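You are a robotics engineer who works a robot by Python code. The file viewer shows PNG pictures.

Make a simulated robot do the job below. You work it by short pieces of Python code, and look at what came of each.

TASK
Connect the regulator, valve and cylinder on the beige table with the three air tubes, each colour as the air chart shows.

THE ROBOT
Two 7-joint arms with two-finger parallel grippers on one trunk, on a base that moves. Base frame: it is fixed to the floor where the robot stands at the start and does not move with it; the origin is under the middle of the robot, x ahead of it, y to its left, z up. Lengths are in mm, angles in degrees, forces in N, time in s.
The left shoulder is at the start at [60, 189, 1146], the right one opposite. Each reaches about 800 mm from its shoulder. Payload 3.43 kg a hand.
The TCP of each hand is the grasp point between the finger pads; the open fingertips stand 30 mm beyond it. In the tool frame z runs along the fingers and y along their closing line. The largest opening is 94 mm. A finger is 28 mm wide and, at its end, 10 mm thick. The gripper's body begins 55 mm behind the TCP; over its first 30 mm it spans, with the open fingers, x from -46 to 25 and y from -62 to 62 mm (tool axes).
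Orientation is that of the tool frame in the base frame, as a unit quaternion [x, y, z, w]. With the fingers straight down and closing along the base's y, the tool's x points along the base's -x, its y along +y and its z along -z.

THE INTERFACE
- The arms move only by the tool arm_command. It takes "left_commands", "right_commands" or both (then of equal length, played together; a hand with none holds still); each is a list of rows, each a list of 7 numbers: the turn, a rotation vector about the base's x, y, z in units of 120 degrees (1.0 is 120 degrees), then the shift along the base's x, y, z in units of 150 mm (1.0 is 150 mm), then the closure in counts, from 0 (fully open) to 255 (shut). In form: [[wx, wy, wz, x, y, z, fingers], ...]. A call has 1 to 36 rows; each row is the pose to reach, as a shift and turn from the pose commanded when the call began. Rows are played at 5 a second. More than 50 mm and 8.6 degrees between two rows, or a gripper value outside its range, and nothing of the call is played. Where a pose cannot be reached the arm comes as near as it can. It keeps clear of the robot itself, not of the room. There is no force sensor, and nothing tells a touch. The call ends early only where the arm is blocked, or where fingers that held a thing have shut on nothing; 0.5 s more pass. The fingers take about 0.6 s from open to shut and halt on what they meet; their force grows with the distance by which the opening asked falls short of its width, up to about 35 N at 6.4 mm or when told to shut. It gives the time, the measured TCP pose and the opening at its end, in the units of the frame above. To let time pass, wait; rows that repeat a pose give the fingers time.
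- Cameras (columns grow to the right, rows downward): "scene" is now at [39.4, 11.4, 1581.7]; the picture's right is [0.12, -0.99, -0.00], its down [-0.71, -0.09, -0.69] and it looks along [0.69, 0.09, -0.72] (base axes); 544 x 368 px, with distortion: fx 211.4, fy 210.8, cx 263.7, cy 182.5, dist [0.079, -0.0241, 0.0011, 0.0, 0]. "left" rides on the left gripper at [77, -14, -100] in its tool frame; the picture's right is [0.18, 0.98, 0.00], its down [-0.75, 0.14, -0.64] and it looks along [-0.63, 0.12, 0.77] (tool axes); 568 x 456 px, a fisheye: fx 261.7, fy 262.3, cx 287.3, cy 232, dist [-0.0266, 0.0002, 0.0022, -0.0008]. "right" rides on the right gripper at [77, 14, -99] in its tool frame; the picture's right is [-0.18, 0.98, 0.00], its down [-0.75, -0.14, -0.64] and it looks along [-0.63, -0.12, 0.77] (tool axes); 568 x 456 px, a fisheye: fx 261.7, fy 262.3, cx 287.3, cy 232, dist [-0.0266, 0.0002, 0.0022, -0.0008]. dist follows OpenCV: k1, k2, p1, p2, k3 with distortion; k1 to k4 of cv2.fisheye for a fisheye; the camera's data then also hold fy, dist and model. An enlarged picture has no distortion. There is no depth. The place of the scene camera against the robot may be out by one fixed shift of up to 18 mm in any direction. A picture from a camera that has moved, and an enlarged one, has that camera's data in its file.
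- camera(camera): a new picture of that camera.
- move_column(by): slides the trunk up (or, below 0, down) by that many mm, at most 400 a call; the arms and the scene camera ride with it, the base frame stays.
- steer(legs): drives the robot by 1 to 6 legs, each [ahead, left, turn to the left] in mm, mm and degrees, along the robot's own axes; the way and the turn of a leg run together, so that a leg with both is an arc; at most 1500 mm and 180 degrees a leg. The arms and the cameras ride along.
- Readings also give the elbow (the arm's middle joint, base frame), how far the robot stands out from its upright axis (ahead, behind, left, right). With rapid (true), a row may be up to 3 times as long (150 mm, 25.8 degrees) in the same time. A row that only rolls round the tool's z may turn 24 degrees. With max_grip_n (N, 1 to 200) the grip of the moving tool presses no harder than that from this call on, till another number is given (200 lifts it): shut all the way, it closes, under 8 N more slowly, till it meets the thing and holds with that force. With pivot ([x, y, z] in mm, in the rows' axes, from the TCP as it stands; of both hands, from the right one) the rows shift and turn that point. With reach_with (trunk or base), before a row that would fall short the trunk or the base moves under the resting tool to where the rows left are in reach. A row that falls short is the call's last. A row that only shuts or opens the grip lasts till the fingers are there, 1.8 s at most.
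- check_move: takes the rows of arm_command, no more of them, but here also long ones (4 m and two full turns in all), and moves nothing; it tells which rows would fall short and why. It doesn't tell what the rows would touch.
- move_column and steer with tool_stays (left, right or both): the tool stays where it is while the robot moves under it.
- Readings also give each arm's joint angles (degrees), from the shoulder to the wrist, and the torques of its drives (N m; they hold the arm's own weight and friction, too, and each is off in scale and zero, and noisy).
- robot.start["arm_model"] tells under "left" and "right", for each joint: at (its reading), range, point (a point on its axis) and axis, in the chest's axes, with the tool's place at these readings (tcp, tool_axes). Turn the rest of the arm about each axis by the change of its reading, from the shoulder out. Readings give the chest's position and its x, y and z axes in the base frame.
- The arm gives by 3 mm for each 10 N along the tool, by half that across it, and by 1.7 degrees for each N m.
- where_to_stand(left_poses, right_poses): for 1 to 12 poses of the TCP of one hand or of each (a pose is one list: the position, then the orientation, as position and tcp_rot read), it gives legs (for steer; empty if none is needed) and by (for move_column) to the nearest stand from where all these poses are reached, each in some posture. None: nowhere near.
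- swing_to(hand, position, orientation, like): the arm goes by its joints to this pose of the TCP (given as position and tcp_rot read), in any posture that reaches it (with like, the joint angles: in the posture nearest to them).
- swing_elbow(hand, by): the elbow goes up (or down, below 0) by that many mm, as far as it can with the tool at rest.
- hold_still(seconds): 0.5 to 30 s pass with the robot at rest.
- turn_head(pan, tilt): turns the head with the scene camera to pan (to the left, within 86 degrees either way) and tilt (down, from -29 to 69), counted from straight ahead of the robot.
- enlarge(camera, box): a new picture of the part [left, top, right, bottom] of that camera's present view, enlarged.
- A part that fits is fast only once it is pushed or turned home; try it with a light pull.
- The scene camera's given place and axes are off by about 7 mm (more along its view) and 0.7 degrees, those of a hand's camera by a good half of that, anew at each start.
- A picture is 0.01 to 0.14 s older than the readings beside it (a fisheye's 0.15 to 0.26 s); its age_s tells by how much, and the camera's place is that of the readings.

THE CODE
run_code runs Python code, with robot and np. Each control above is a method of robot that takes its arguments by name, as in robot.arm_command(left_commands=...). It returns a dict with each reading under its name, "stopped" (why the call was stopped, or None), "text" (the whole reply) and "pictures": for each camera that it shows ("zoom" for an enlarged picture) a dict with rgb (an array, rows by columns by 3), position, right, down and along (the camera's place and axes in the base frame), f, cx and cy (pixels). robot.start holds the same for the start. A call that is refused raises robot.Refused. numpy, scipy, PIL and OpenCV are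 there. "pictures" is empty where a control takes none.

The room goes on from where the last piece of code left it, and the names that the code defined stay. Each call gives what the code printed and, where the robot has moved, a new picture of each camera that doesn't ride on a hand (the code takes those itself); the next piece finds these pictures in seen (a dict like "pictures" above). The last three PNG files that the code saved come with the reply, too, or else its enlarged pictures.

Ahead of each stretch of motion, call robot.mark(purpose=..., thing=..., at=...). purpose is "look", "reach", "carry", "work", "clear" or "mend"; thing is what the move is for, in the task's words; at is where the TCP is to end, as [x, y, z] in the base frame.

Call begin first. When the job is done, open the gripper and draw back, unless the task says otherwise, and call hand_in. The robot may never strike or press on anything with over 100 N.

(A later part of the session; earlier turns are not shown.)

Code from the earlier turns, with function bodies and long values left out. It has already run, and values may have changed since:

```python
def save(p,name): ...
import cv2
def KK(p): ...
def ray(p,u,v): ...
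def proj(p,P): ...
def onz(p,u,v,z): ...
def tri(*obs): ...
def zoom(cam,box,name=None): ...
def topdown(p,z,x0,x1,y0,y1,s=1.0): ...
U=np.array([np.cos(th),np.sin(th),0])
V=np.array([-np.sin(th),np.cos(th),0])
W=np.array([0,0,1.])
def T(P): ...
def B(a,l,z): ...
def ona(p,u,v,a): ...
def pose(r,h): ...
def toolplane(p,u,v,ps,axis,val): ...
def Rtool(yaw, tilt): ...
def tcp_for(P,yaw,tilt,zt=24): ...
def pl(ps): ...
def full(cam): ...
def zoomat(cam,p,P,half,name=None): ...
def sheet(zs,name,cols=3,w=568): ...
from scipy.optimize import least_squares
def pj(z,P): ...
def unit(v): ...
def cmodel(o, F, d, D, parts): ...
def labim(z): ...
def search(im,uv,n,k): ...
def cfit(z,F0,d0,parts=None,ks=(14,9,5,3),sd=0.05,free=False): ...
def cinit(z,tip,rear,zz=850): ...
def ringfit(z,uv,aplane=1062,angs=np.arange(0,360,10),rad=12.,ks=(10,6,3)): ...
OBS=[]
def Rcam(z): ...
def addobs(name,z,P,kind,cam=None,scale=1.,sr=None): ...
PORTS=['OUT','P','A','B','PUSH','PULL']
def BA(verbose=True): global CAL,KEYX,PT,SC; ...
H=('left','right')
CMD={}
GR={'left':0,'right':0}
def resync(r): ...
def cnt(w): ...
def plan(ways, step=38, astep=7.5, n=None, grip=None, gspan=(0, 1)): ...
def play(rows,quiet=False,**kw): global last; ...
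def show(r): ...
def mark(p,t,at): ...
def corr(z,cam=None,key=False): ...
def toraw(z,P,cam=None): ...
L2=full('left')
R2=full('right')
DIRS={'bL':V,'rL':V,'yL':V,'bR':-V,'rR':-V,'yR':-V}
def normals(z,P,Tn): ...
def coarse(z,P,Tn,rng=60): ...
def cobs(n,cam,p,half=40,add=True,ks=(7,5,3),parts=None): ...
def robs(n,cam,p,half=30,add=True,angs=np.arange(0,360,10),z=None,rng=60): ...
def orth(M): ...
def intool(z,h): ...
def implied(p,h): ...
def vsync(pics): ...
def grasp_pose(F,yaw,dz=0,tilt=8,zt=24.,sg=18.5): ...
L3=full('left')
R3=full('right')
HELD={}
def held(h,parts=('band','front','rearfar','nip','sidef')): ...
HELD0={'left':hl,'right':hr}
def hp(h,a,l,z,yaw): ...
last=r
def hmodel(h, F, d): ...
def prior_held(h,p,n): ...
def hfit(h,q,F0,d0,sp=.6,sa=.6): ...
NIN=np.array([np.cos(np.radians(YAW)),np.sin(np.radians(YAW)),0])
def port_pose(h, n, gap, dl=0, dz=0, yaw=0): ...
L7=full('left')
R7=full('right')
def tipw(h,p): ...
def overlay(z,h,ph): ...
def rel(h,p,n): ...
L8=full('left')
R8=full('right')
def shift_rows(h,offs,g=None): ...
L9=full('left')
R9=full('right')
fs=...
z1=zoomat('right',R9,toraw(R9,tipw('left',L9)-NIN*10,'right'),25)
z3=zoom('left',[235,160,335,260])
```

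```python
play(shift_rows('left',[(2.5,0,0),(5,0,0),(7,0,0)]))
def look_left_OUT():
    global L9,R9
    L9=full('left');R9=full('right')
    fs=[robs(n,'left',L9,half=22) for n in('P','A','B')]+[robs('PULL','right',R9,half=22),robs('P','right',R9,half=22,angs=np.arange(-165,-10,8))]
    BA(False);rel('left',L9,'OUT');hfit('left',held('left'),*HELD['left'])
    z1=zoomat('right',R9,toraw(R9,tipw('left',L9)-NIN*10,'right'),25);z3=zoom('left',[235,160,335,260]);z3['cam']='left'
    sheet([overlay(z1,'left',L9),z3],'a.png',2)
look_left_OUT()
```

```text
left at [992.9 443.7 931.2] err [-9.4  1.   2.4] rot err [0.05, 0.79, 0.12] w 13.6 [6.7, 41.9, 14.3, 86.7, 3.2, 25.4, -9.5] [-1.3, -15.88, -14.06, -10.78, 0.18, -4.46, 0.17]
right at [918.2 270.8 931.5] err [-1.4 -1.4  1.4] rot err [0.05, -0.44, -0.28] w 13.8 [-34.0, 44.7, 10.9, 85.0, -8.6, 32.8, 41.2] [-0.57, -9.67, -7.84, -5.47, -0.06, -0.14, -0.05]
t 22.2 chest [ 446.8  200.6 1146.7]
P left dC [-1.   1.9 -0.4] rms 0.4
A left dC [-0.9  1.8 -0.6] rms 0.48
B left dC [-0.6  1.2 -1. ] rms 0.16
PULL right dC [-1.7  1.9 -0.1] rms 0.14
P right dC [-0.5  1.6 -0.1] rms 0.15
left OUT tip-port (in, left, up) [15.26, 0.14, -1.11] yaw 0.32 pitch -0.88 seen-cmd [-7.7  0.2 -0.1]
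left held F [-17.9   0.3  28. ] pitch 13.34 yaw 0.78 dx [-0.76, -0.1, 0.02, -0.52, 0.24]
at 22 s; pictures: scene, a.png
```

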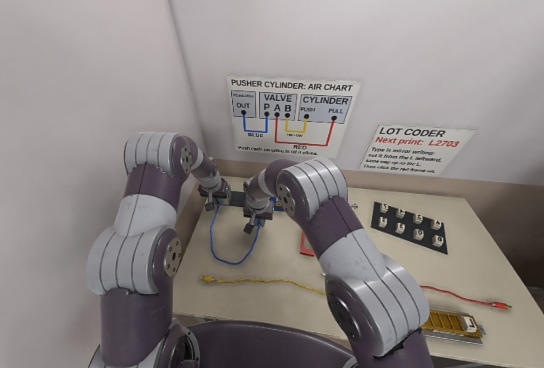

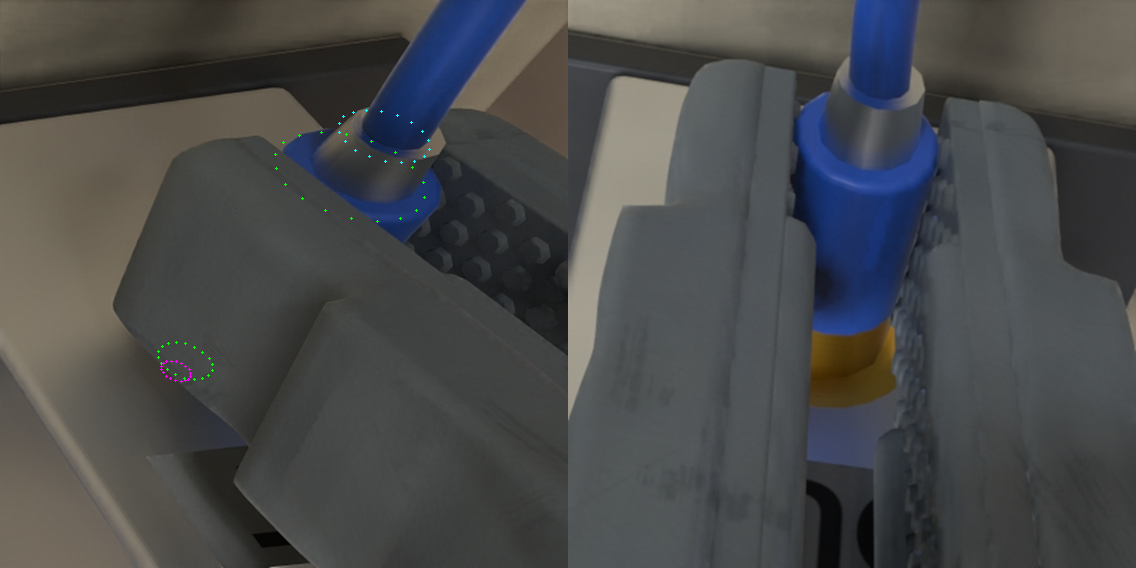

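```python
mark('work','light pull on blue coupling at OUT',CMD['left'][0]-NIN*11)
play(shift_rows('left',[(-4,0,0),(-8,0,0),(-11,0,0)]))
look_left_OUT()
```

```text
left at [992.5 443.7 930.8] err [1.3 1.  2. ] rot err [-0.12, 0.12, -0.13] w 13.6 [6.8, 40.5, 15.0, 88.3, 3.7, 23.6, -10.1] [0.62, -14.42, -9.56, -4.34, 0.01, -0.86, 0.1]
right at [921.6 271.  930. ] err [ 2.  -1.2 -0.1] rot err [-0.03, -0.2, -0.29] w 13.8 [-34.0, 44.7, 10.9, 85.1, -8.6, 32.8, 41.2] [-0.91, -9.79, -7.35, -5.19, -0.14, -0.14, -0.05]
t 23.0 chest [ 451.6  201.1 1146. ]
P left dC [-1.  -0.   0.6] rms 0.15
A left dC [-1.   0.1  0.6] rms 0.12
B left dC [-0.9 -0.2  0.5] rms 0.07
PULL right dC [-0.7 -0.2 -1. ] rms 0.17
P right dC [-0.3 -0.4 -0.6] rms 0.12
left OUT tip-port (in, left, up) [14.69, 0.3, -0.45] yaw 0.42 pitch -0.18 seen-cmd [2.3 0.3 0. ]
left held F [-17.9   0.2  28.1] pitch 13.32 yaw 0.48 dx [-0.75, -0.2, -0.04, -0.5, -0.05]
at 23 s; pictures: scene, a.png
```

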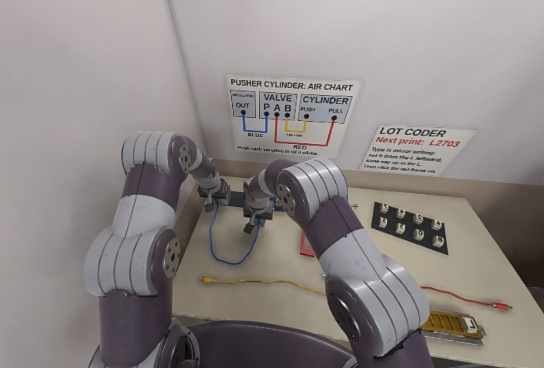

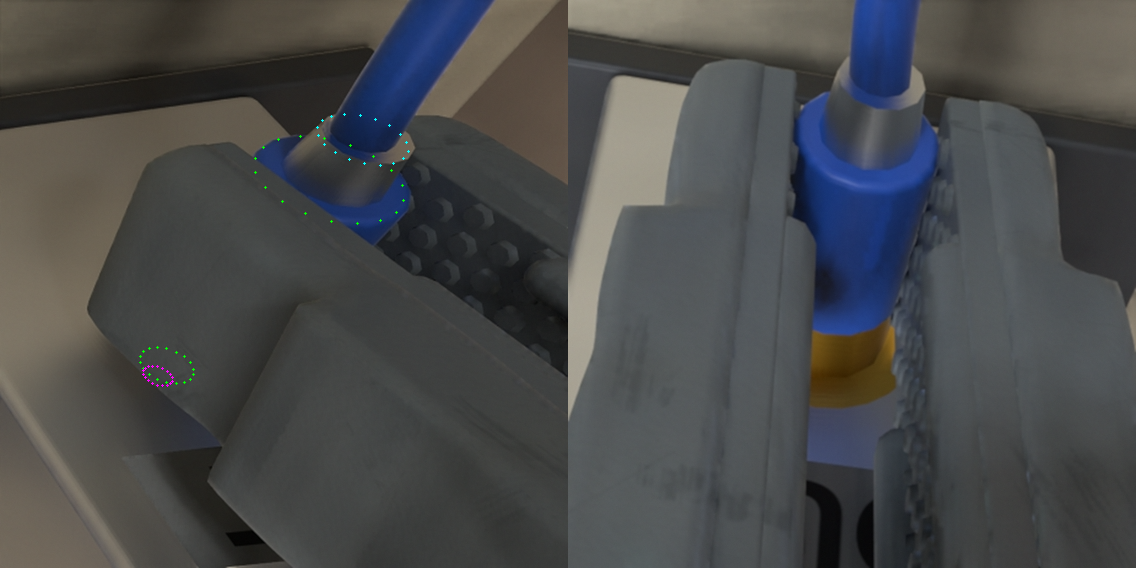

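```python
play(shift_rows('left',[(-2,0,0),(-4,0,0)]))
look_left_OUT()
```

```text
left at [993.6 442.5 929.4] err [ 6.3 -0.2  0.6] rot err [-0.06, -0.48, -0.23] w 13.6 [6.9, 39.7, 15.5, 89.3, 4.4, 22.1, -10.9] [1.74, -12.9, -6.82, -0.65, -0.38, 1.16, 0.19]
right at [922.1 271.  929.8] err [ 2.5 -1.2 -0.3] rot err [-0.02, -0.08, -0.29] w 13.8 [-34.1, 44.4, 11.0, 85.4, -8.7, 32.6, 41.4] [-0.98, -9.87, -7.53, -5.23, -0.16, -0.16, -0.02]
t 23.6 chest [ 453.6  201.  1145.9]
P left dC [-0.3  0.9 -0.1] rms 0.1
A left dC [-0.3  0.8 -0.1] rms 0.11
B left dC [-0.2  0.5 -0.2] rms 0.07
PULL right dC [0.7 0.5 0.4] rms 0.17
P right dC [0.5 0.7 0.4] rms 0.11
left OUT tip-port (in, left, up) [14.84, 0.27, -0.69] yaw 0.36 pitch 0.45 seen-cmd [ 6.2  0.5 -0.7]
left held F [-17.8   0.1  27.6] pitch 13.0 yaw 0.4 dx [-0.9, -0.27, 0.39, -0.17, -0.13]
at 24 s; pictures: scene, a.png
```

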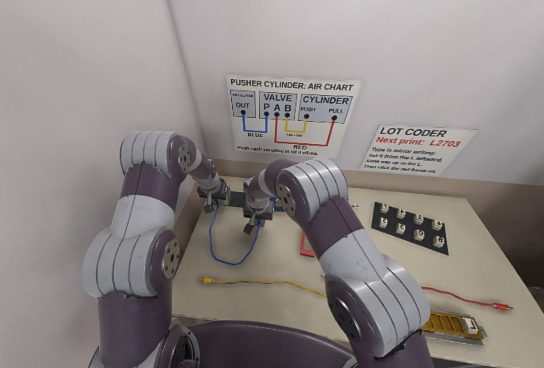

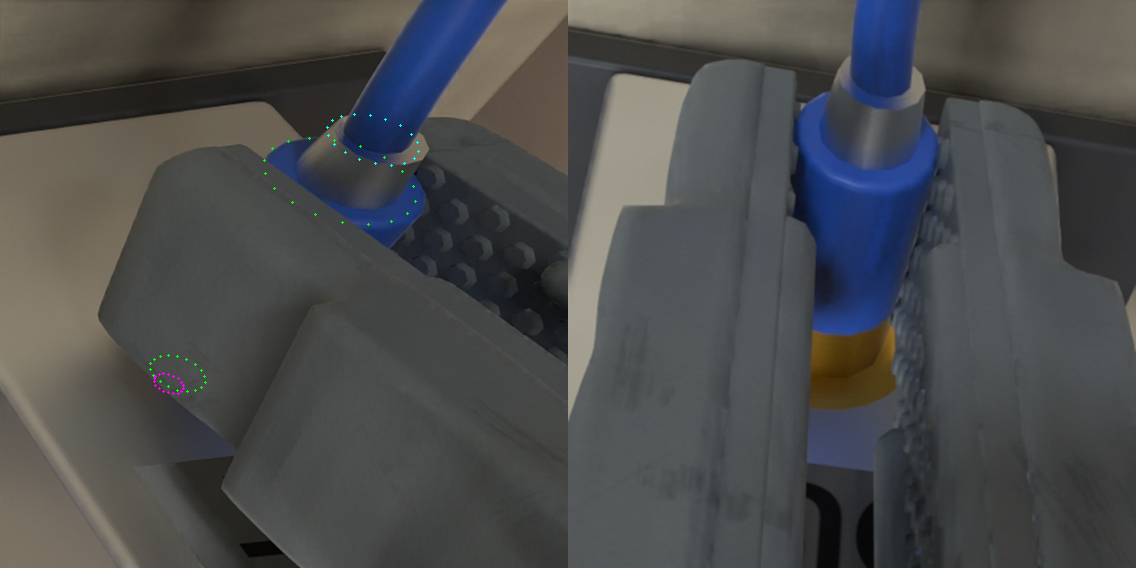

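```python
mark('clear','blue coupling at OUT',CMD['left'][0]-NIN*25+W*45)
play(shift_rows('left',[(0,0,0)],g=round(cnt(36))),quiet=True)
R9=full('right');fs=[robs('PULL','right',R9,half=22),robs('P','right',R9,half=22,angs=np.arange(-165,-10,8))];BA(False)
F,d,v=hfit('right',held('right'),*prior_held('right',R3,'bR'));HELD['right']=(F,d)
vsync({'right':R9})
P0,R0_=CMD['left']
ways={'left':[(P0-NIN*25+W*40,R0_),(B(860,430,995),Rtool(13.6+35,11)),grasp_pose(PT['yL'],103.4,50)],
      'right':[CMD['right'],CMD['right'],port_pose('right','P',20)]}
rows=plan(ways,grip={'left':cnt(42)});c=robot.check_move(**rows)['text'];print(len(rows['left_commands']),c)
if 'every row' in c:
    mark('carry','blue coupling to valve P (left hand on to the yellow tube)',ways['right'][-1][0]);play(rows)
    R10=full('right');L10=full('left');S10=full('scene')
    z3=zoom('right',[240,170,340,270]);z4=zoomat('scene',S10,toraw(S10,PT['OUT'],'scene'),45)
    sheet([L10,R10,z3,z4],'a.png',2)
```

```text
PULL right dC [-1.6  0.4  0.8] rms 0.17
P right dC [ 2.3  0.2 -1.3] rms 0.31
right held F [-18.5   0.3  26.7] pitch 8.1 yaw -0.53 dx [0.21, 0.03, 1.27, -0.04, -0.53]
right seen-cmd [ 0.9 -1.   0.4] [-0.01, -0.19, -0.17]
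19 every row is in reach
left at [723.6 404.  943.4] err [1.5 0.7 1.8] rot err [0.03, 0.21, -0.11] w 41.8 [-4.0, -5.6, 47.3, 124.3, -29.3, 16.7, 122.1] [-0.76, -5.36, -6.79, -1.84, -0.03, -0.05, 0.07]
right at [974.9 320.3 927.6] err [-0.7  2.4 -1.8] rot err [0.19, 0.22, 0.31] w 13.8 [-34.9, 60.0, 3.2, 63.7, -5.9, 46.5, 38.4] [-0.43, -11.16, -8.42, -6.57, -0.06, -0.04, -0.08]
t 28.9 chest [ 451.   200.8 1147. ]
at 29 s; pictures: scene, a.png
```

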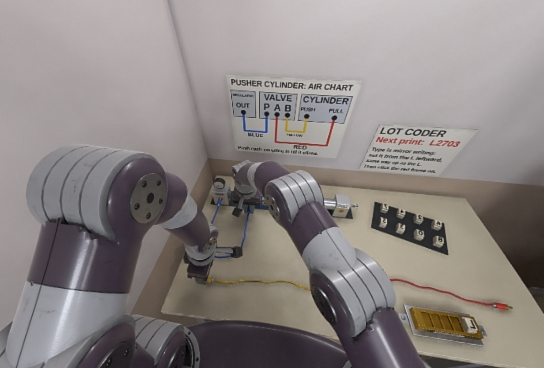

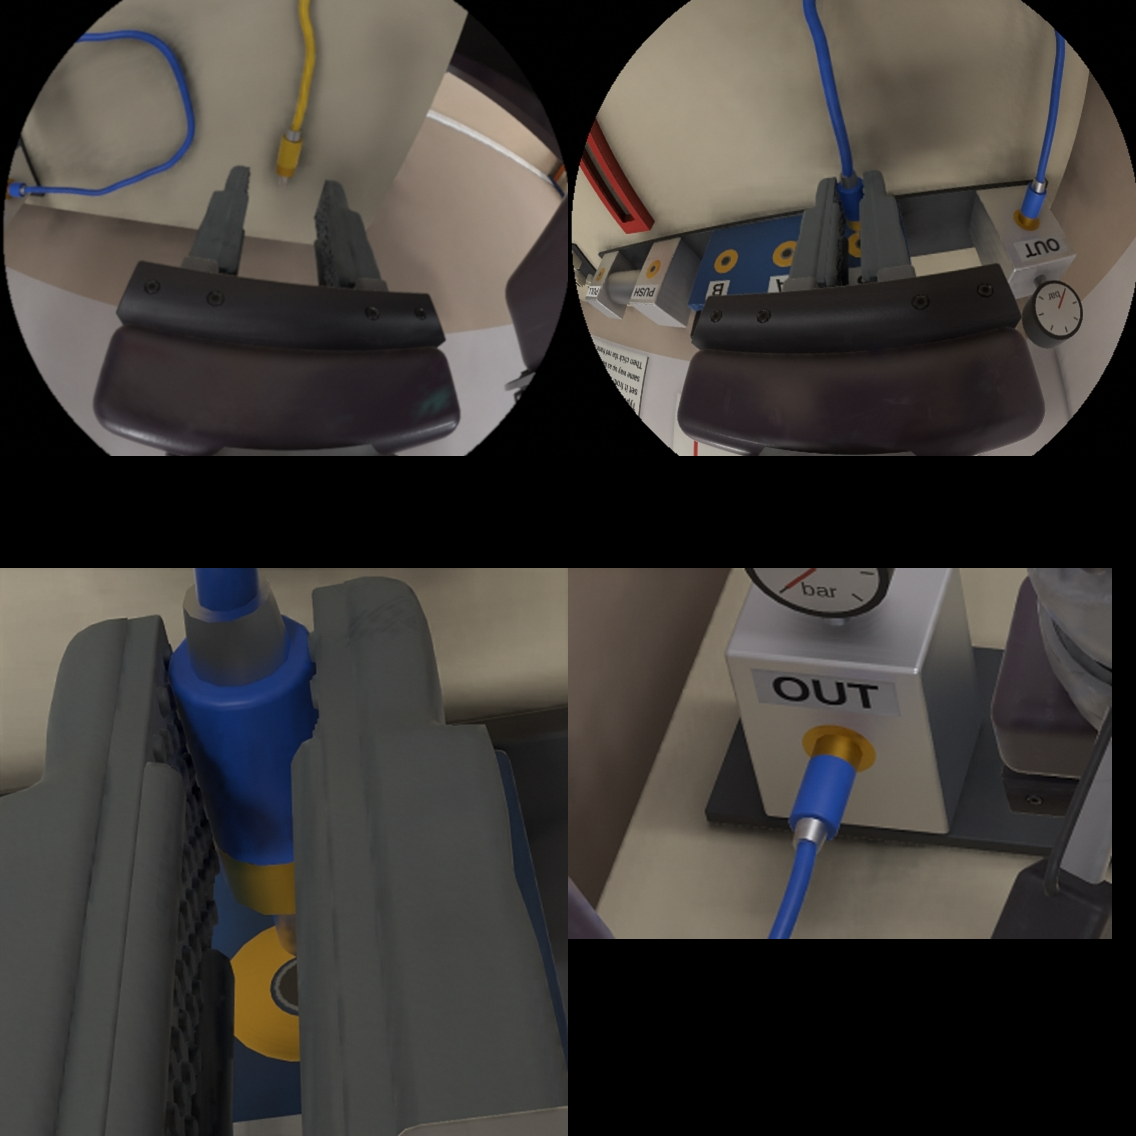

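```python
def robs(n,cam,p,half=20,add=True,angs=None,rng=50,quiet=False):
    z=zoomat(cam,p,toraw(p,PT[n],cam),half);C=toraw(z,PT[n]);r0=12*SC[0]
    al=np.arange(0,360,5) if angs is None else np.array(angs);an=np.radians(al)[:,None];E=np.cos(an)*V+np.sin(an)*W
    hsv=cv2.cvtColor(np.asarray(z['rgb']).astype(np.uint8),cv2.COLOR_RGB2HSV);m=((hsv[...,0]>8)&(hsv[...,0]<27)&(hsv[...,1]>140))
    def inm(u): u=np.round(u).astype(int);ok=(u[...,0]>=0)&(u[...,0]<m.shape[1])&(u[...,1]>=0)&(u[...,1]<m.shape[0]);return ok&m[np.clip(u[...,1],0,m.shape[0]-1),np.clip(u[...,0],0,m.shape[1]-1)]
    w=(C-z['position'])@z['along'];e=max(.45,2.2*w/z['f'])
    ui=pj(z,C+(r0-e)*E);uo=pj(z,C+(r0+e)*E);sh=np.stack(np.meshgrid(np.arange(-rng,rng+1),np.arange(-rng,rng+1)),-1).reshape(-1,1,2)
    g=inm(ui+sh)&~inm(uo+sh);cn=g.sum(1);i=np.where(cn==cn.max())[0];i=i[len(i)//2];s=sh[i,0];sel=al[g[i]]
    if len(sel)<14: print(n,cam,'not seen',len(sel));return dict(vis=z['rgb'],z=z)
    C1=C+(s[0]*z['right']+s[1]*z['down'])*w/z['f']
    f=ringfit(z,pj(z,C1)[0],aplane=C1@U,angs=sel,rad=r0,ks=(5,4,3));f['z']=z
    if len(sel)<45:   # part of a ring: keep the known radius
        an=np.radians(sel)[:,None];E=np.cos(an)*V+np.sin(an)*W;uv,nn=normals(z,f['C']+f['r']*E,-np.sin(an)*V+np.cos(an)*W);q=search(labim(z),uv,nn,3)
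        s=least_squares(lambda x:((pj(z,f['C']+x[0]*V+x[1]*W+r0*E)-q)*nn).sum(1),[0,0],loss='soft_l1');f['C']=f['C']+s.x[0]*V+s.x[1]*W;f['r']=r0
    Cm=z['position']+(f['C']-z['position'])*r0/f['r']
    if not quiet: print(n,cam,'dC',T(Cm-C),'rms',round(f['rms'],2),'n',len(sel))
    if add and f['rms']<.7: addobs(n,z,f['C'],'ring',scale=12/f['r'],sr=.05 if len(sel)<45 else (.008 if cam=='scene' else .003))
    return f
fs=[robs(n,'right',R10) for n in('P','A','B','PUSH','PULL','OUT')]
BA(False)
F,d,v=hfit('right',held('right'),*prior_held('right',R3,'bR'));HELD['right']=(F,d)
rel('right',R10,'P');sheet([f['vis'] for f in fs],'a.png')
```

```text
P right dC [-0.  -0.  -0.1] rms 0.23 n 20
A right dC [-1.6  0.7  1.2] rms 0.23 n 49
B right dC [-1.4  0.9  1. ] rms 0.42 n 72
PUSH right dC [-1.3  0.9  0.7] rms 0.4 n 72
PULL right dC [-0.7 -0.5 -0.1] rms 0.16 n 50
OUT right dC [-0.7  0.3  0.6] rms 0.39 n 54
right held F [-18.7   0.2  26.9] pitch 8.04 yaw -0.48 dx [0.39, -0.1, 1.05, 0.02, -0.48]
right P tip-port (in, left, up) [-6.93, 0.61, -0.91] yaw -0.2 pitch -0.21 seen-cmd [-1.1  0.6 -0.5]
at 29 s; pictures: a.png
```

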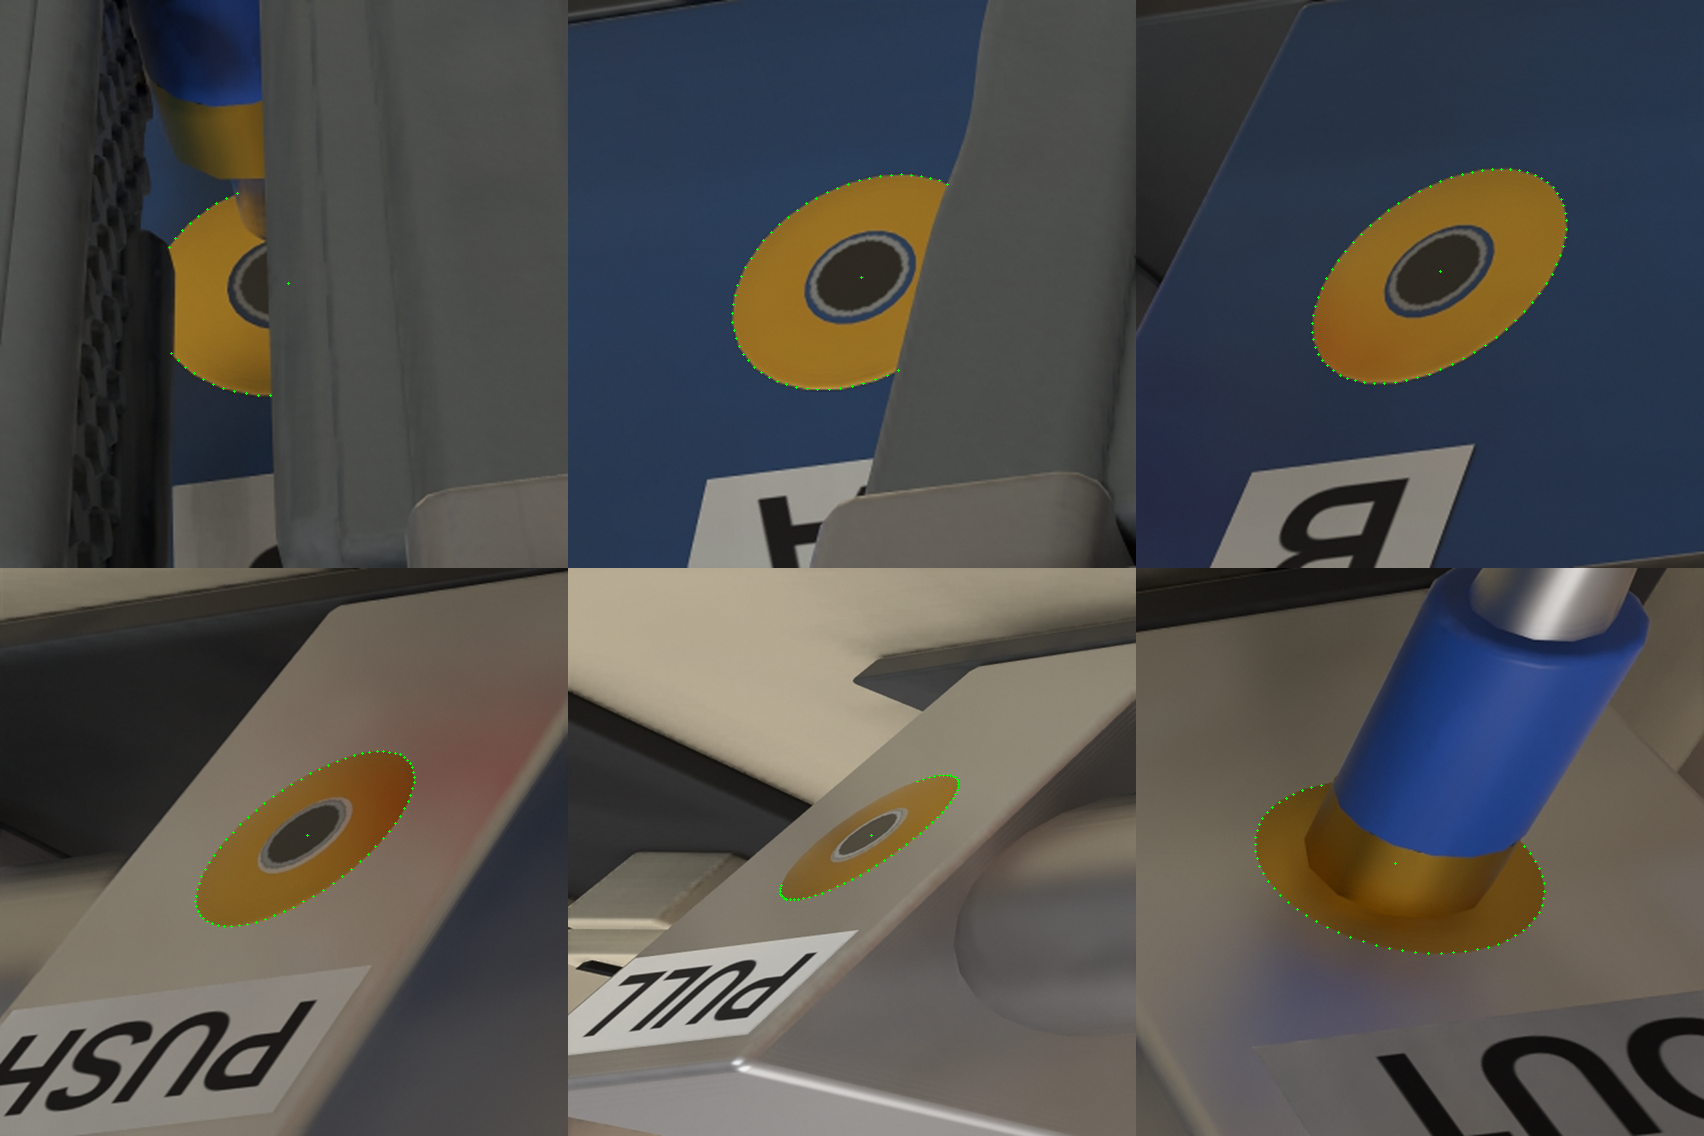

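```python
def t6(h): return last[h+'_joint torques'][5]
def insert(h,n,dist,dl,dz,over=9.5):
    t0=t6(h);e=dist+5.5
    play(shift_rows(h,[(e*k/3,dl,dz) for k in(1,2,3)]),quiet=True)
    print('entered, force ~',round((t0-t6(h))/.23,1))
    if (t0-t6(h))/.23>4.5: show(last);return False
    rest=8.5+over
    play(shift_rows(h,[(rest*k,0,0) for k in(.24,.46,.66,.85,1)]))
    print('pressed, force ~',round((t0-t6(h))/.23,1));return True
def check(h,n):
    p=full(h);fs=[]
    for m in PORTS:
        c=proj(p,toraw(p,PT[m],h))
        if 25<c[0]<545 and c[1]<285: fs.append(robs(m,h,p,quiet=True))
    BA(False);F,d,v=hfit(h,held(h),*HELD[h]);old=HELD[h];HELD[h]=(F,d);rel(h,p,n);HELD[h]=old
    z=zoom(h,[237,165,337,265]);sheet([p,z],'a.png',2);return p
mark('work','blue coupling into valve P',port_pose('right','P',0)[0])
insert('right','P',6.9,-.5,.4)
p=check('right','P')
```

```text
entered, force ~ 2.8
left at [721.1 404.4 942.6] err [-1.   1.1  1. ] rot err [-0.09, -0.02, -0.22] w 41.8 [-4.0, -5.4, 47.2, 124.3, -29.2, 16.7, 121.9] [-0.68, -5.56, -6.48, -1.54, 0.01, -0.02, 0.1]
right at [995.7 318.1 927.9] err [-10.3   0.6  -1.9] rot err [0.06, 1.05, 0.29] w 13.8 [-33.2, 67.0, -0.4, 54.1, -4.5, 53.6, 35.4] [6.19, -14.15, -12.63, -13.4, -1.81, -3.93, -0.11]
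t 31.1 chest [ 446.2  200.4 1146.4]
pressed, force ~ 16.9
right held F [-18.5   0.4  26.6] pitch 8.21 yaw -0.09 dx [-0.21, 0.21, 0.27, -0.17, 0.38]
right P tip-port (in, left, up) [14.01, -0.16, -0.63] yaw 0.23 pitch -1.26 seen-cmd [-10.   -0.1  -0.2]
at 31 s; pictures: scene, a.png
```

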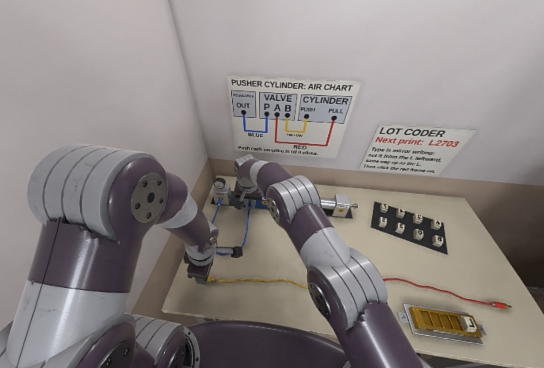

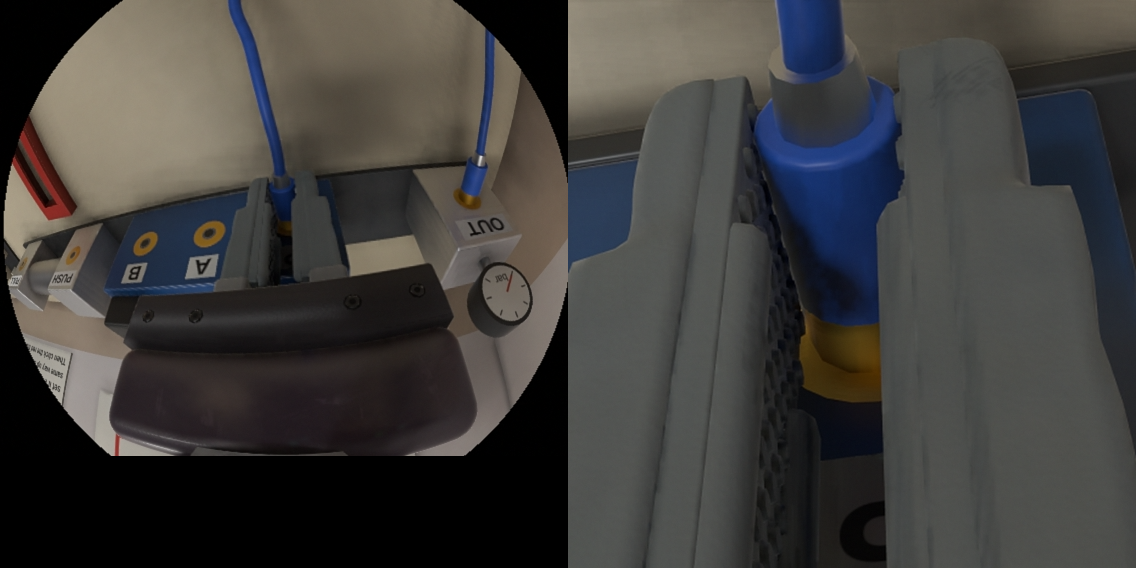

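```python
def tug(h,n,by=16):
    mark('work','light pull on the coupling at '+n,CMD[h][0]-NIN*by)
    play(shift_rows(h,[(-by*k,0,0) for k in(.3,.6,.85,1)]));print('pull ~',round((t6(h)+.15)/.23,1))
tug('right','P');p=check('right','P')
```

```text
left at [725.  404.4 942.8] err [2.8 1.1 1.2] rot err [0.03, 0.21, -0.11] w 41.8 [-4.0, -5.8, 47.3, 124.5, -29.4, 16.6, 122.0] [-0.76, -5.81, -6.46, -1.45, -0.01, 0.0, 0.06]
right at [994.  318.2 928.8] err [ 4.   0.8 -1. ] rot err [0.26, -0.25, 0.2] w 13.8 [-33.9, 63.0, 1.8, 59.1, -5.9, 48.8, 37.2] [-4.24, -10.78, -6.95, -3.48, 0.82, 1.82, -0.03]
t 32.3 chest [ 453.3  200.7 1147.6]
pull ~ 8.6
right held F [-18.7   0.2  26.8] pitch 7.98 yaw -0.62 dx [-0.01, 0.04, 0.13, 0.06, -0.15]
right P tip-port (in, left, up) [13.19, -0.48, -0.55] yaw -0.35 pitch 0.43 seen-cmd [ 4.3 -0.2 -1. ]
at 32 s; pictures: scene, a.png
```

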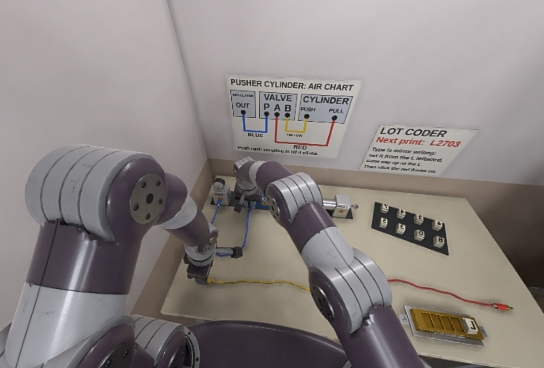

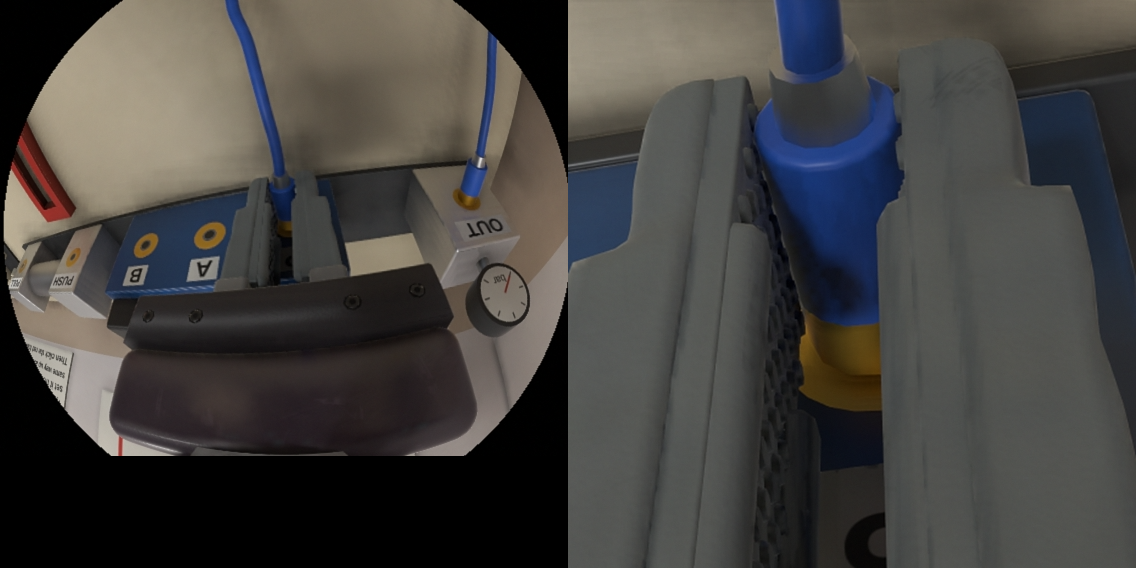

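```python
mark('clear','blue coupling at P',CMD['right'][0]-NIN*25+W*40)
play(shift_rows('right',[(2,0,0)],g=round(cnt(36))),quiet=True)
P0,R0_=CMD['right']
ways={'right':[(P0-NIN*28+W*40,R0_),(B(870,170,1000),Rtool(13.6-35,8)),grasp_pose(PT['yR'],-76.6,45)]}
rows=plan(ways,grip={'right':cnt(42)});c=robot.check_move(**rows)['text'];print(len(rows['right_commands']),c)
if 'every row' in c:
    mark('reach','yellow air tube, right coupling',ways['right'][-1][0]);play(rows)
    R11=full('right');L11=full('left');S11=full('scene')
    fs=[cobs('yL','left',L11),cobs('yR','right',R11),cobs('rL','right',R11)]
    z4=zoomat('scene',S11,toraw(S11,PT['P'],'scene'),45)
    sheet([L11,R11,z4]+[f['vis'] for f in fs],'a.png')
```

```text
19 every row is in reach
left at [723.7 403.1 942. ] err [ 1.6 -0.2  0.4] rot err [0.19, 0.19, -0.11] w 41.8 [-3.9, -3.2, 44.0, 126.3, -31.0, 15.8, 123.7] [-0.96, -6.14, -6.29, -1.87, -0.03, 0.06, 0.11]
right at [721.4 -52.5 934.9] err [-1.3  0.7 -1.7] rot err [0.32, -0.08, -0.05] w 41.8 [9.9, -0.4, 42.7, 127.6, -42.2, 11.5, 121.8] [-1.08, -3.16, -5.03, -2.95, -0.12, 0.2, -0.01]
t 37.5 chest [ 450.8  200.4 1145.7]
yL left dF [2.2 0.6 0. ] dir [-0.1 57.3 -0.5] rms 0.13
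yR right dF [-1.1 -2.  -0.4] dir [ -0.6 -57.3  -0.1] rms 0.2
rL right dF [-1.1 -2.4  0.5] dir [ 3.1 57.1 -4. ] rms 0.58
at 38 s; pictures: scene, a.png
```

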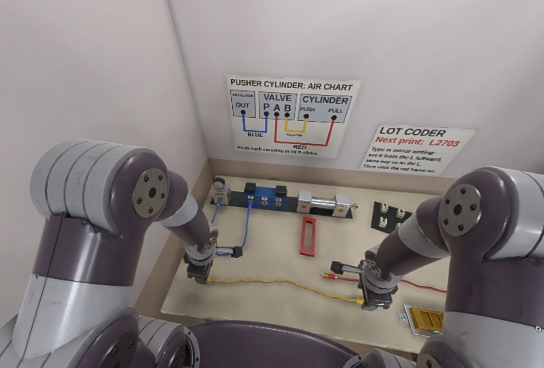

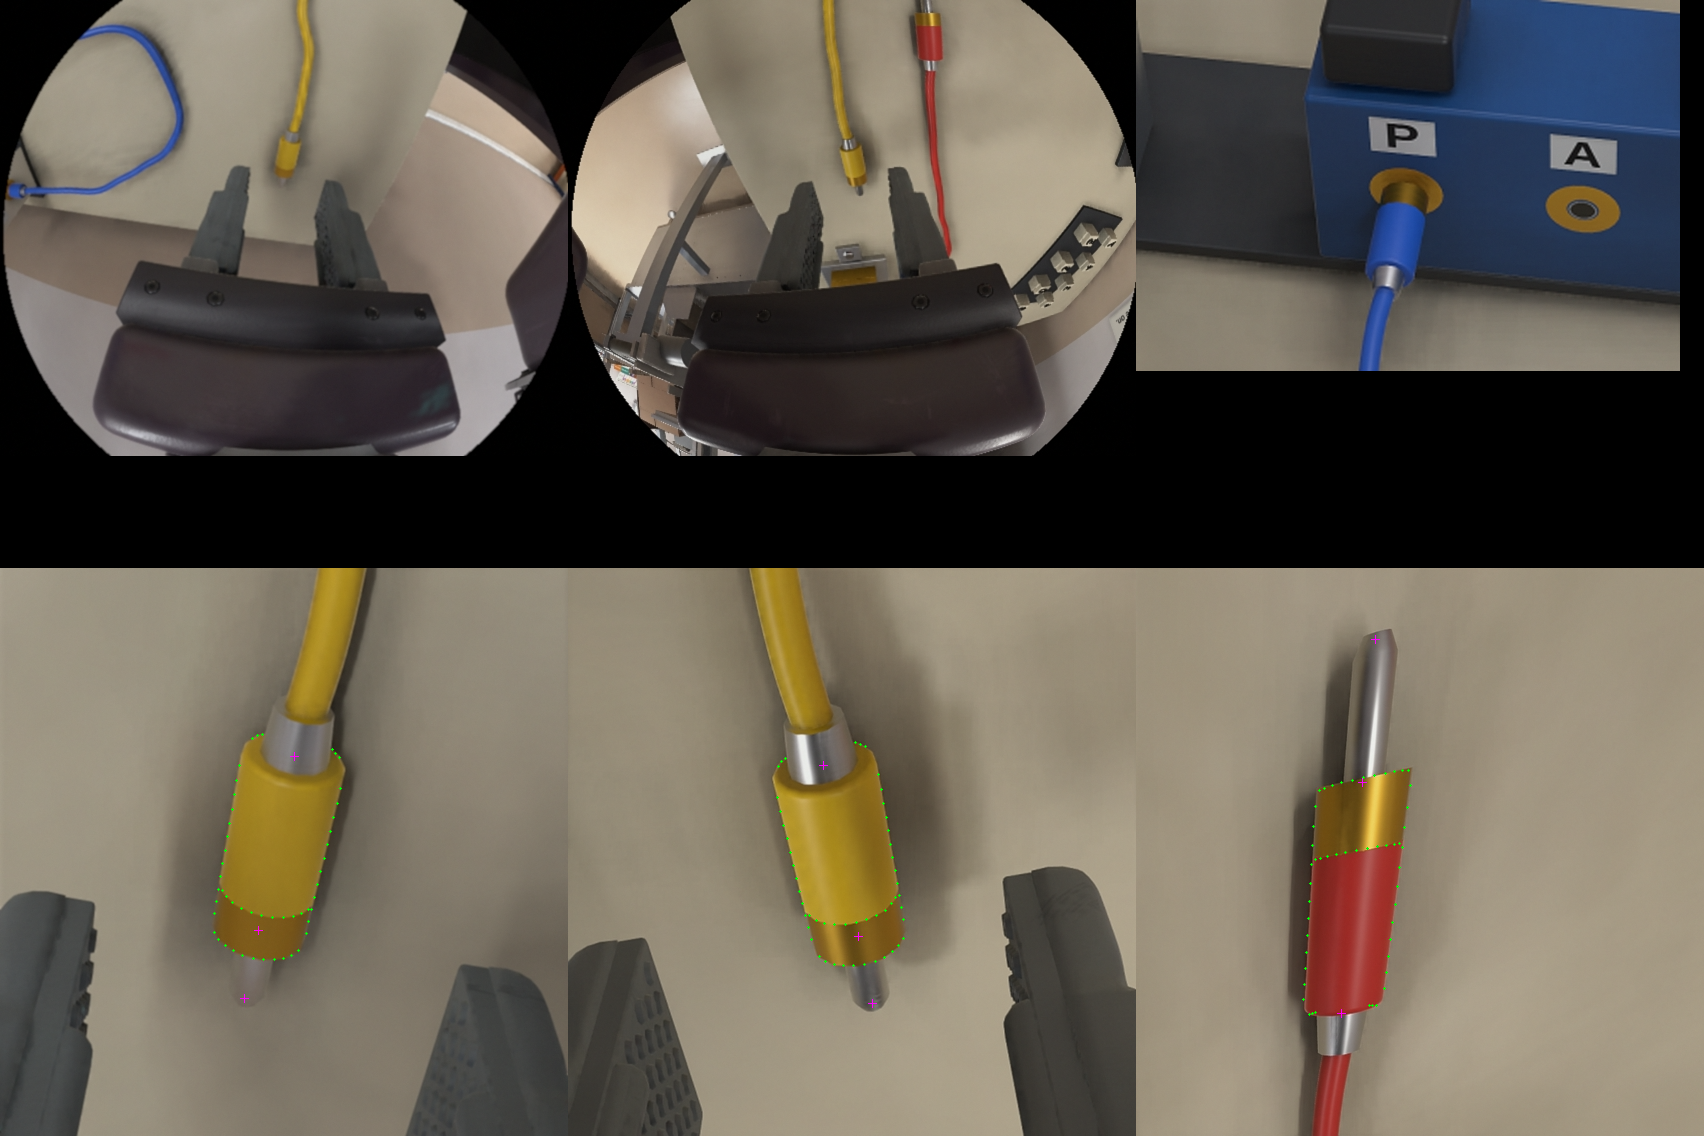

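```python
BA(False);vsync({'left':L11,'right':R11})
ways={'left':[grasp_pose(PT['yL'],103.4,.3)],'right':[grasp_pose(PT['yR'],-76.8,.3)]}
rows=plan(ways,n=4);c=robot.check_move(**rows)['text'];print(c)
mark('reach','yellow air tube, both couplings',ways['left'][-1][0]);play(rows)
L12=full('left');R12=full('right');L12=full('left')
fs=[cobs('yL','left',L12),cobs('yR','right',R12)];BA(False);ok=True
for h,p,n in(('left',L12,'yL'),('right',R12,'yR')):
    P,R=implied(p,h);g=R.inv().apply(PT[n]-DIRS[n]*18.5-P);print(h,'grip pt',g);ok&=abs(g[0])<2.5 and abs(g[1])<3 and g[2]<26.8
if ok: play({h+'_commands':[[0,0,0,0,0,0,255]] for h in H})
vs=[]
for h,p,n in(('left',L12,'yL'),('right',R12,'yR')):
    HELD0[h]=held(h);F,d,v=hfit(h,HELD0[h],*prior_held(h,p,n));HELD[h]=(F,d);vs.append(v)
sheet(vs,'a.png',2)
```

```text
left seen-cmd [ 2.  -0.1  0.3] [-0.01, 0.23, -0.16]
right seen-cmd [-1.5  0.9 -1.4] [0.21, -0.23, 0.06]
every row is in reach
left at [721.8 405.  892.9] err [-0.3  1.6  1.1] rot err [0.19, 0.19, -0.11] w 41.8 [-3.4, -4.6, 62.6, 113.7, -42.6, 12.0, 135.0] [-0.43, -5.41, -7.05, -1.04, 0.02, 0.05, 0.06]
right at [721.4 -54.9 892.6] err [-1.2 -1.8  0.8] rot err [0.08, 0.03, 0.23] w 41.8 [10.0, -3.4, 61.5, 114.1, -50.4, 10.2, 130.0] [-0.35, -3.12, -5.66, -2.53, -0.03, 0.14, -0.04]
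t 39.3 chest [ 450.9  200.4 1145.7]
yL left dF [0.7 0.8 1. ] dir [-0.  57.3 -1. ] rms 0.13
yR right dF [ 0.6 -0.2 -1. ] dir [ -0.2 -57.3  -0.7] rms 0.2
left grip pt [ 1.4 -0.5 23.9]
right grip pt [ 1.   1.4 24.7]
left at [720.7 405.3 892.8] err [-1.4  1.9  1. ] rot err [0.15, -0.13, -0.14] w 13.9 [-3.5, -5.8, 64.0, 113.2, -43.3, 12.0, 135.9] [-0.88, -6.04, -6.84, -1.48, -0.05, -0.01, 0.08]
right at [721.7 -55.3 892.7] err [-0.9 -2.1  0.9] rot err [0.1, 0.17, -0.1] w 13.8 [10.1, -3.0, 61.0, 114.2, -50.0, 10.2, 129.8] [-0.52, -3.14, -5.57, -2.59, -0.05, 0.15, -0.04]
t 40.2 chest [ 451.   200.3 1145.7]
left held F [-15.7   0.5  25.8] pitch 7.89 yaw 0.53 dx [-1.29, 0.21, 0.47, 0.11, 0.53]
right held F [-16.8   1.1  26.9] pitch 7.78 yaw 1.12 dx [-0.47, 0.76, 0.24, 0.15, 1.12]
at 40 s; pictures: scene, a.png
```

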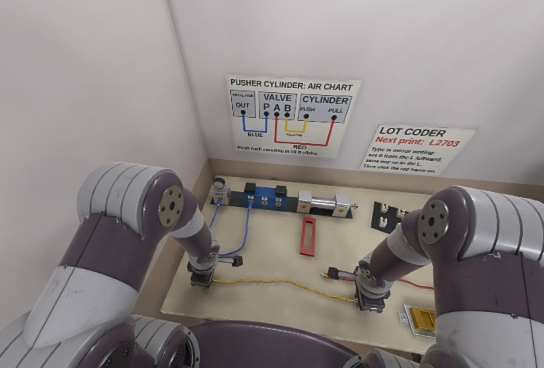

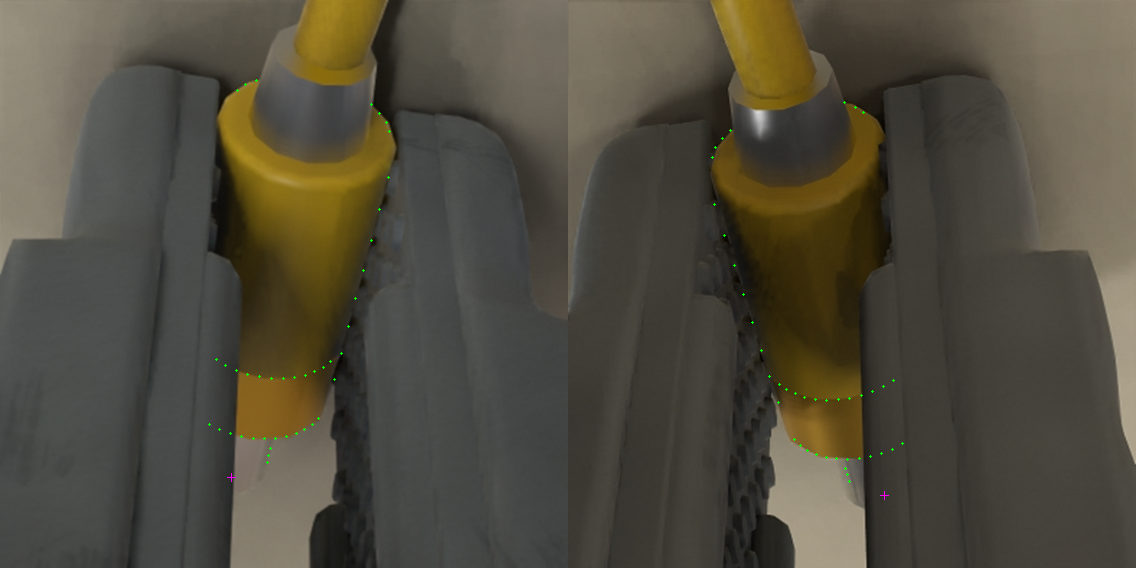

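```python
TL={'left':8,'right':8}
vsync({'left':L12,'right':R12})
ways={'left':[hp('left',722,398,935,90),hp('left',790,350,1025,48),port_pose('left','B',115,80,65,12),port_pose('left','B',60,68,0)],
      'right':[hp('right',722,-48,935,-90),hp('right',800,45,1025,-48),port_pose('right','PUSH',85,-3,60,-12),port_pose('right','PUSH',22)]}
rows=plan(ways);c=robot.check_move(**rows)['text'];print(len(rows['right_commands']),c)
def obs_ports(h,p):
    fs=[]
    for m in PORTS:
        c=proj(p,toraw(p,PT[m],h))
        if 25<c[0]<545 and c[1]<285: fs.append(robs(m,h,p))
    return fs
if 'every row' in c:
    mark('carry','yellow air tube to cylinder PUSH',ways['right'][-1][0]);play(rows)
    R13=full('right');L13=full('left');R13=full('right')
    fs=obs_ports('left',L13)+obs_ports('right',R13);BA(False);vs=[]
    for h,p,n in(('left',L12,'yL'),('right',R12,'yR')):
        F,d,v=hfit(h,held(h),*prior_held(h,p,n));HELD[h]=(F,d);vs.append(v)
    rel('left',L13,'B');rel('right',R13,'PUSH')
    z1=zoomat('right',R13,toraw(R13,tipw('left',L13)-NIN*10,'right'),28);z2=zoomat('left',L13,toraw(L13,tipw('right',R13)-NIN*5,'left'),28)
    sheet([L13,vs[0],overlay(z1,'left',L13),R13,vs[1],overlay(z2,'right',R13)],'a.png')
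```

```text
left seen-cmd [-0.4  1.5 -0.3] [0.0, 0.22, -0.19]
right seen-cmd [-1.4 -0.9  0.3] [0.07, 0.15, 0.38]
20 every row is in reach
left at [940.  275.6 929.8] err [ 1.2 -0.1  0.9] rot err [-0.24, 0.18, 0.17] w 13.7 [-15.8, 34.2, 20.5, 91.7, -4.5, 26.0, 20.0] [-0.81, -13.03, -8.75, -3.31, -0.02, -0.16, 0.12]
right at [977.8 105.9 930. ] err [ 1.8 -1.4  0.2] rot err [0.14, 0.14, -0.16] w 13.8 [-12.1, 43.3, 10.2, 89.0, -3.2, 29.8, 14.9] [-0.7, -9.36, -7.58, -5.49, -0.08, -0.12, 0.0]
t 44.8 chest [ 451.2  199.7 1146.4]
P left not seen 0
A left not seen 0
B left dC [-1.5  1.4 -0.1] rms 0.33 n 72
PUSH left dC [-0.7  0.8 -0.6] rms 0.47 n 55
P right dC [-0.2  0.3  0.4] rms 0.34 n 58
A right dC [-0.1  0.2  0.3] rms 0.19 n 72
B right dC [-0.2  0.2  0.4] rms 0.4 n 72
PUSH right dC [0.2 0.3 0.1] rms 0.37 n 26
PULL right dC [-0.3  1.   0.6] rms 0.32 n 72
left held F [-16.1   0.6  25.7] pitch 7.91 yaw 0.67 dx [-1.02, 0.31, 0.31, 0.09, 0.67]
right held F [-17.1   0.5  27.2] pitch 8.05 yaw -0.65 dx [-0.15, 0.18, -0.26, -0.11, -0.65]
left B tip-port (in, left, up) [-44.03, 68.59, -0.12] yaw 0.88 pitch -0.25 seen-cmd [1.4 0.4 0.2]
right PUSH tip-port (in, left, up) [-5.31, -2.04, 0.16] yaw -0.88 pitch -0.31 seen-cmd [ 2.4 -1.1  0.7]
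at 45 s; pictures: scene, a.png
```

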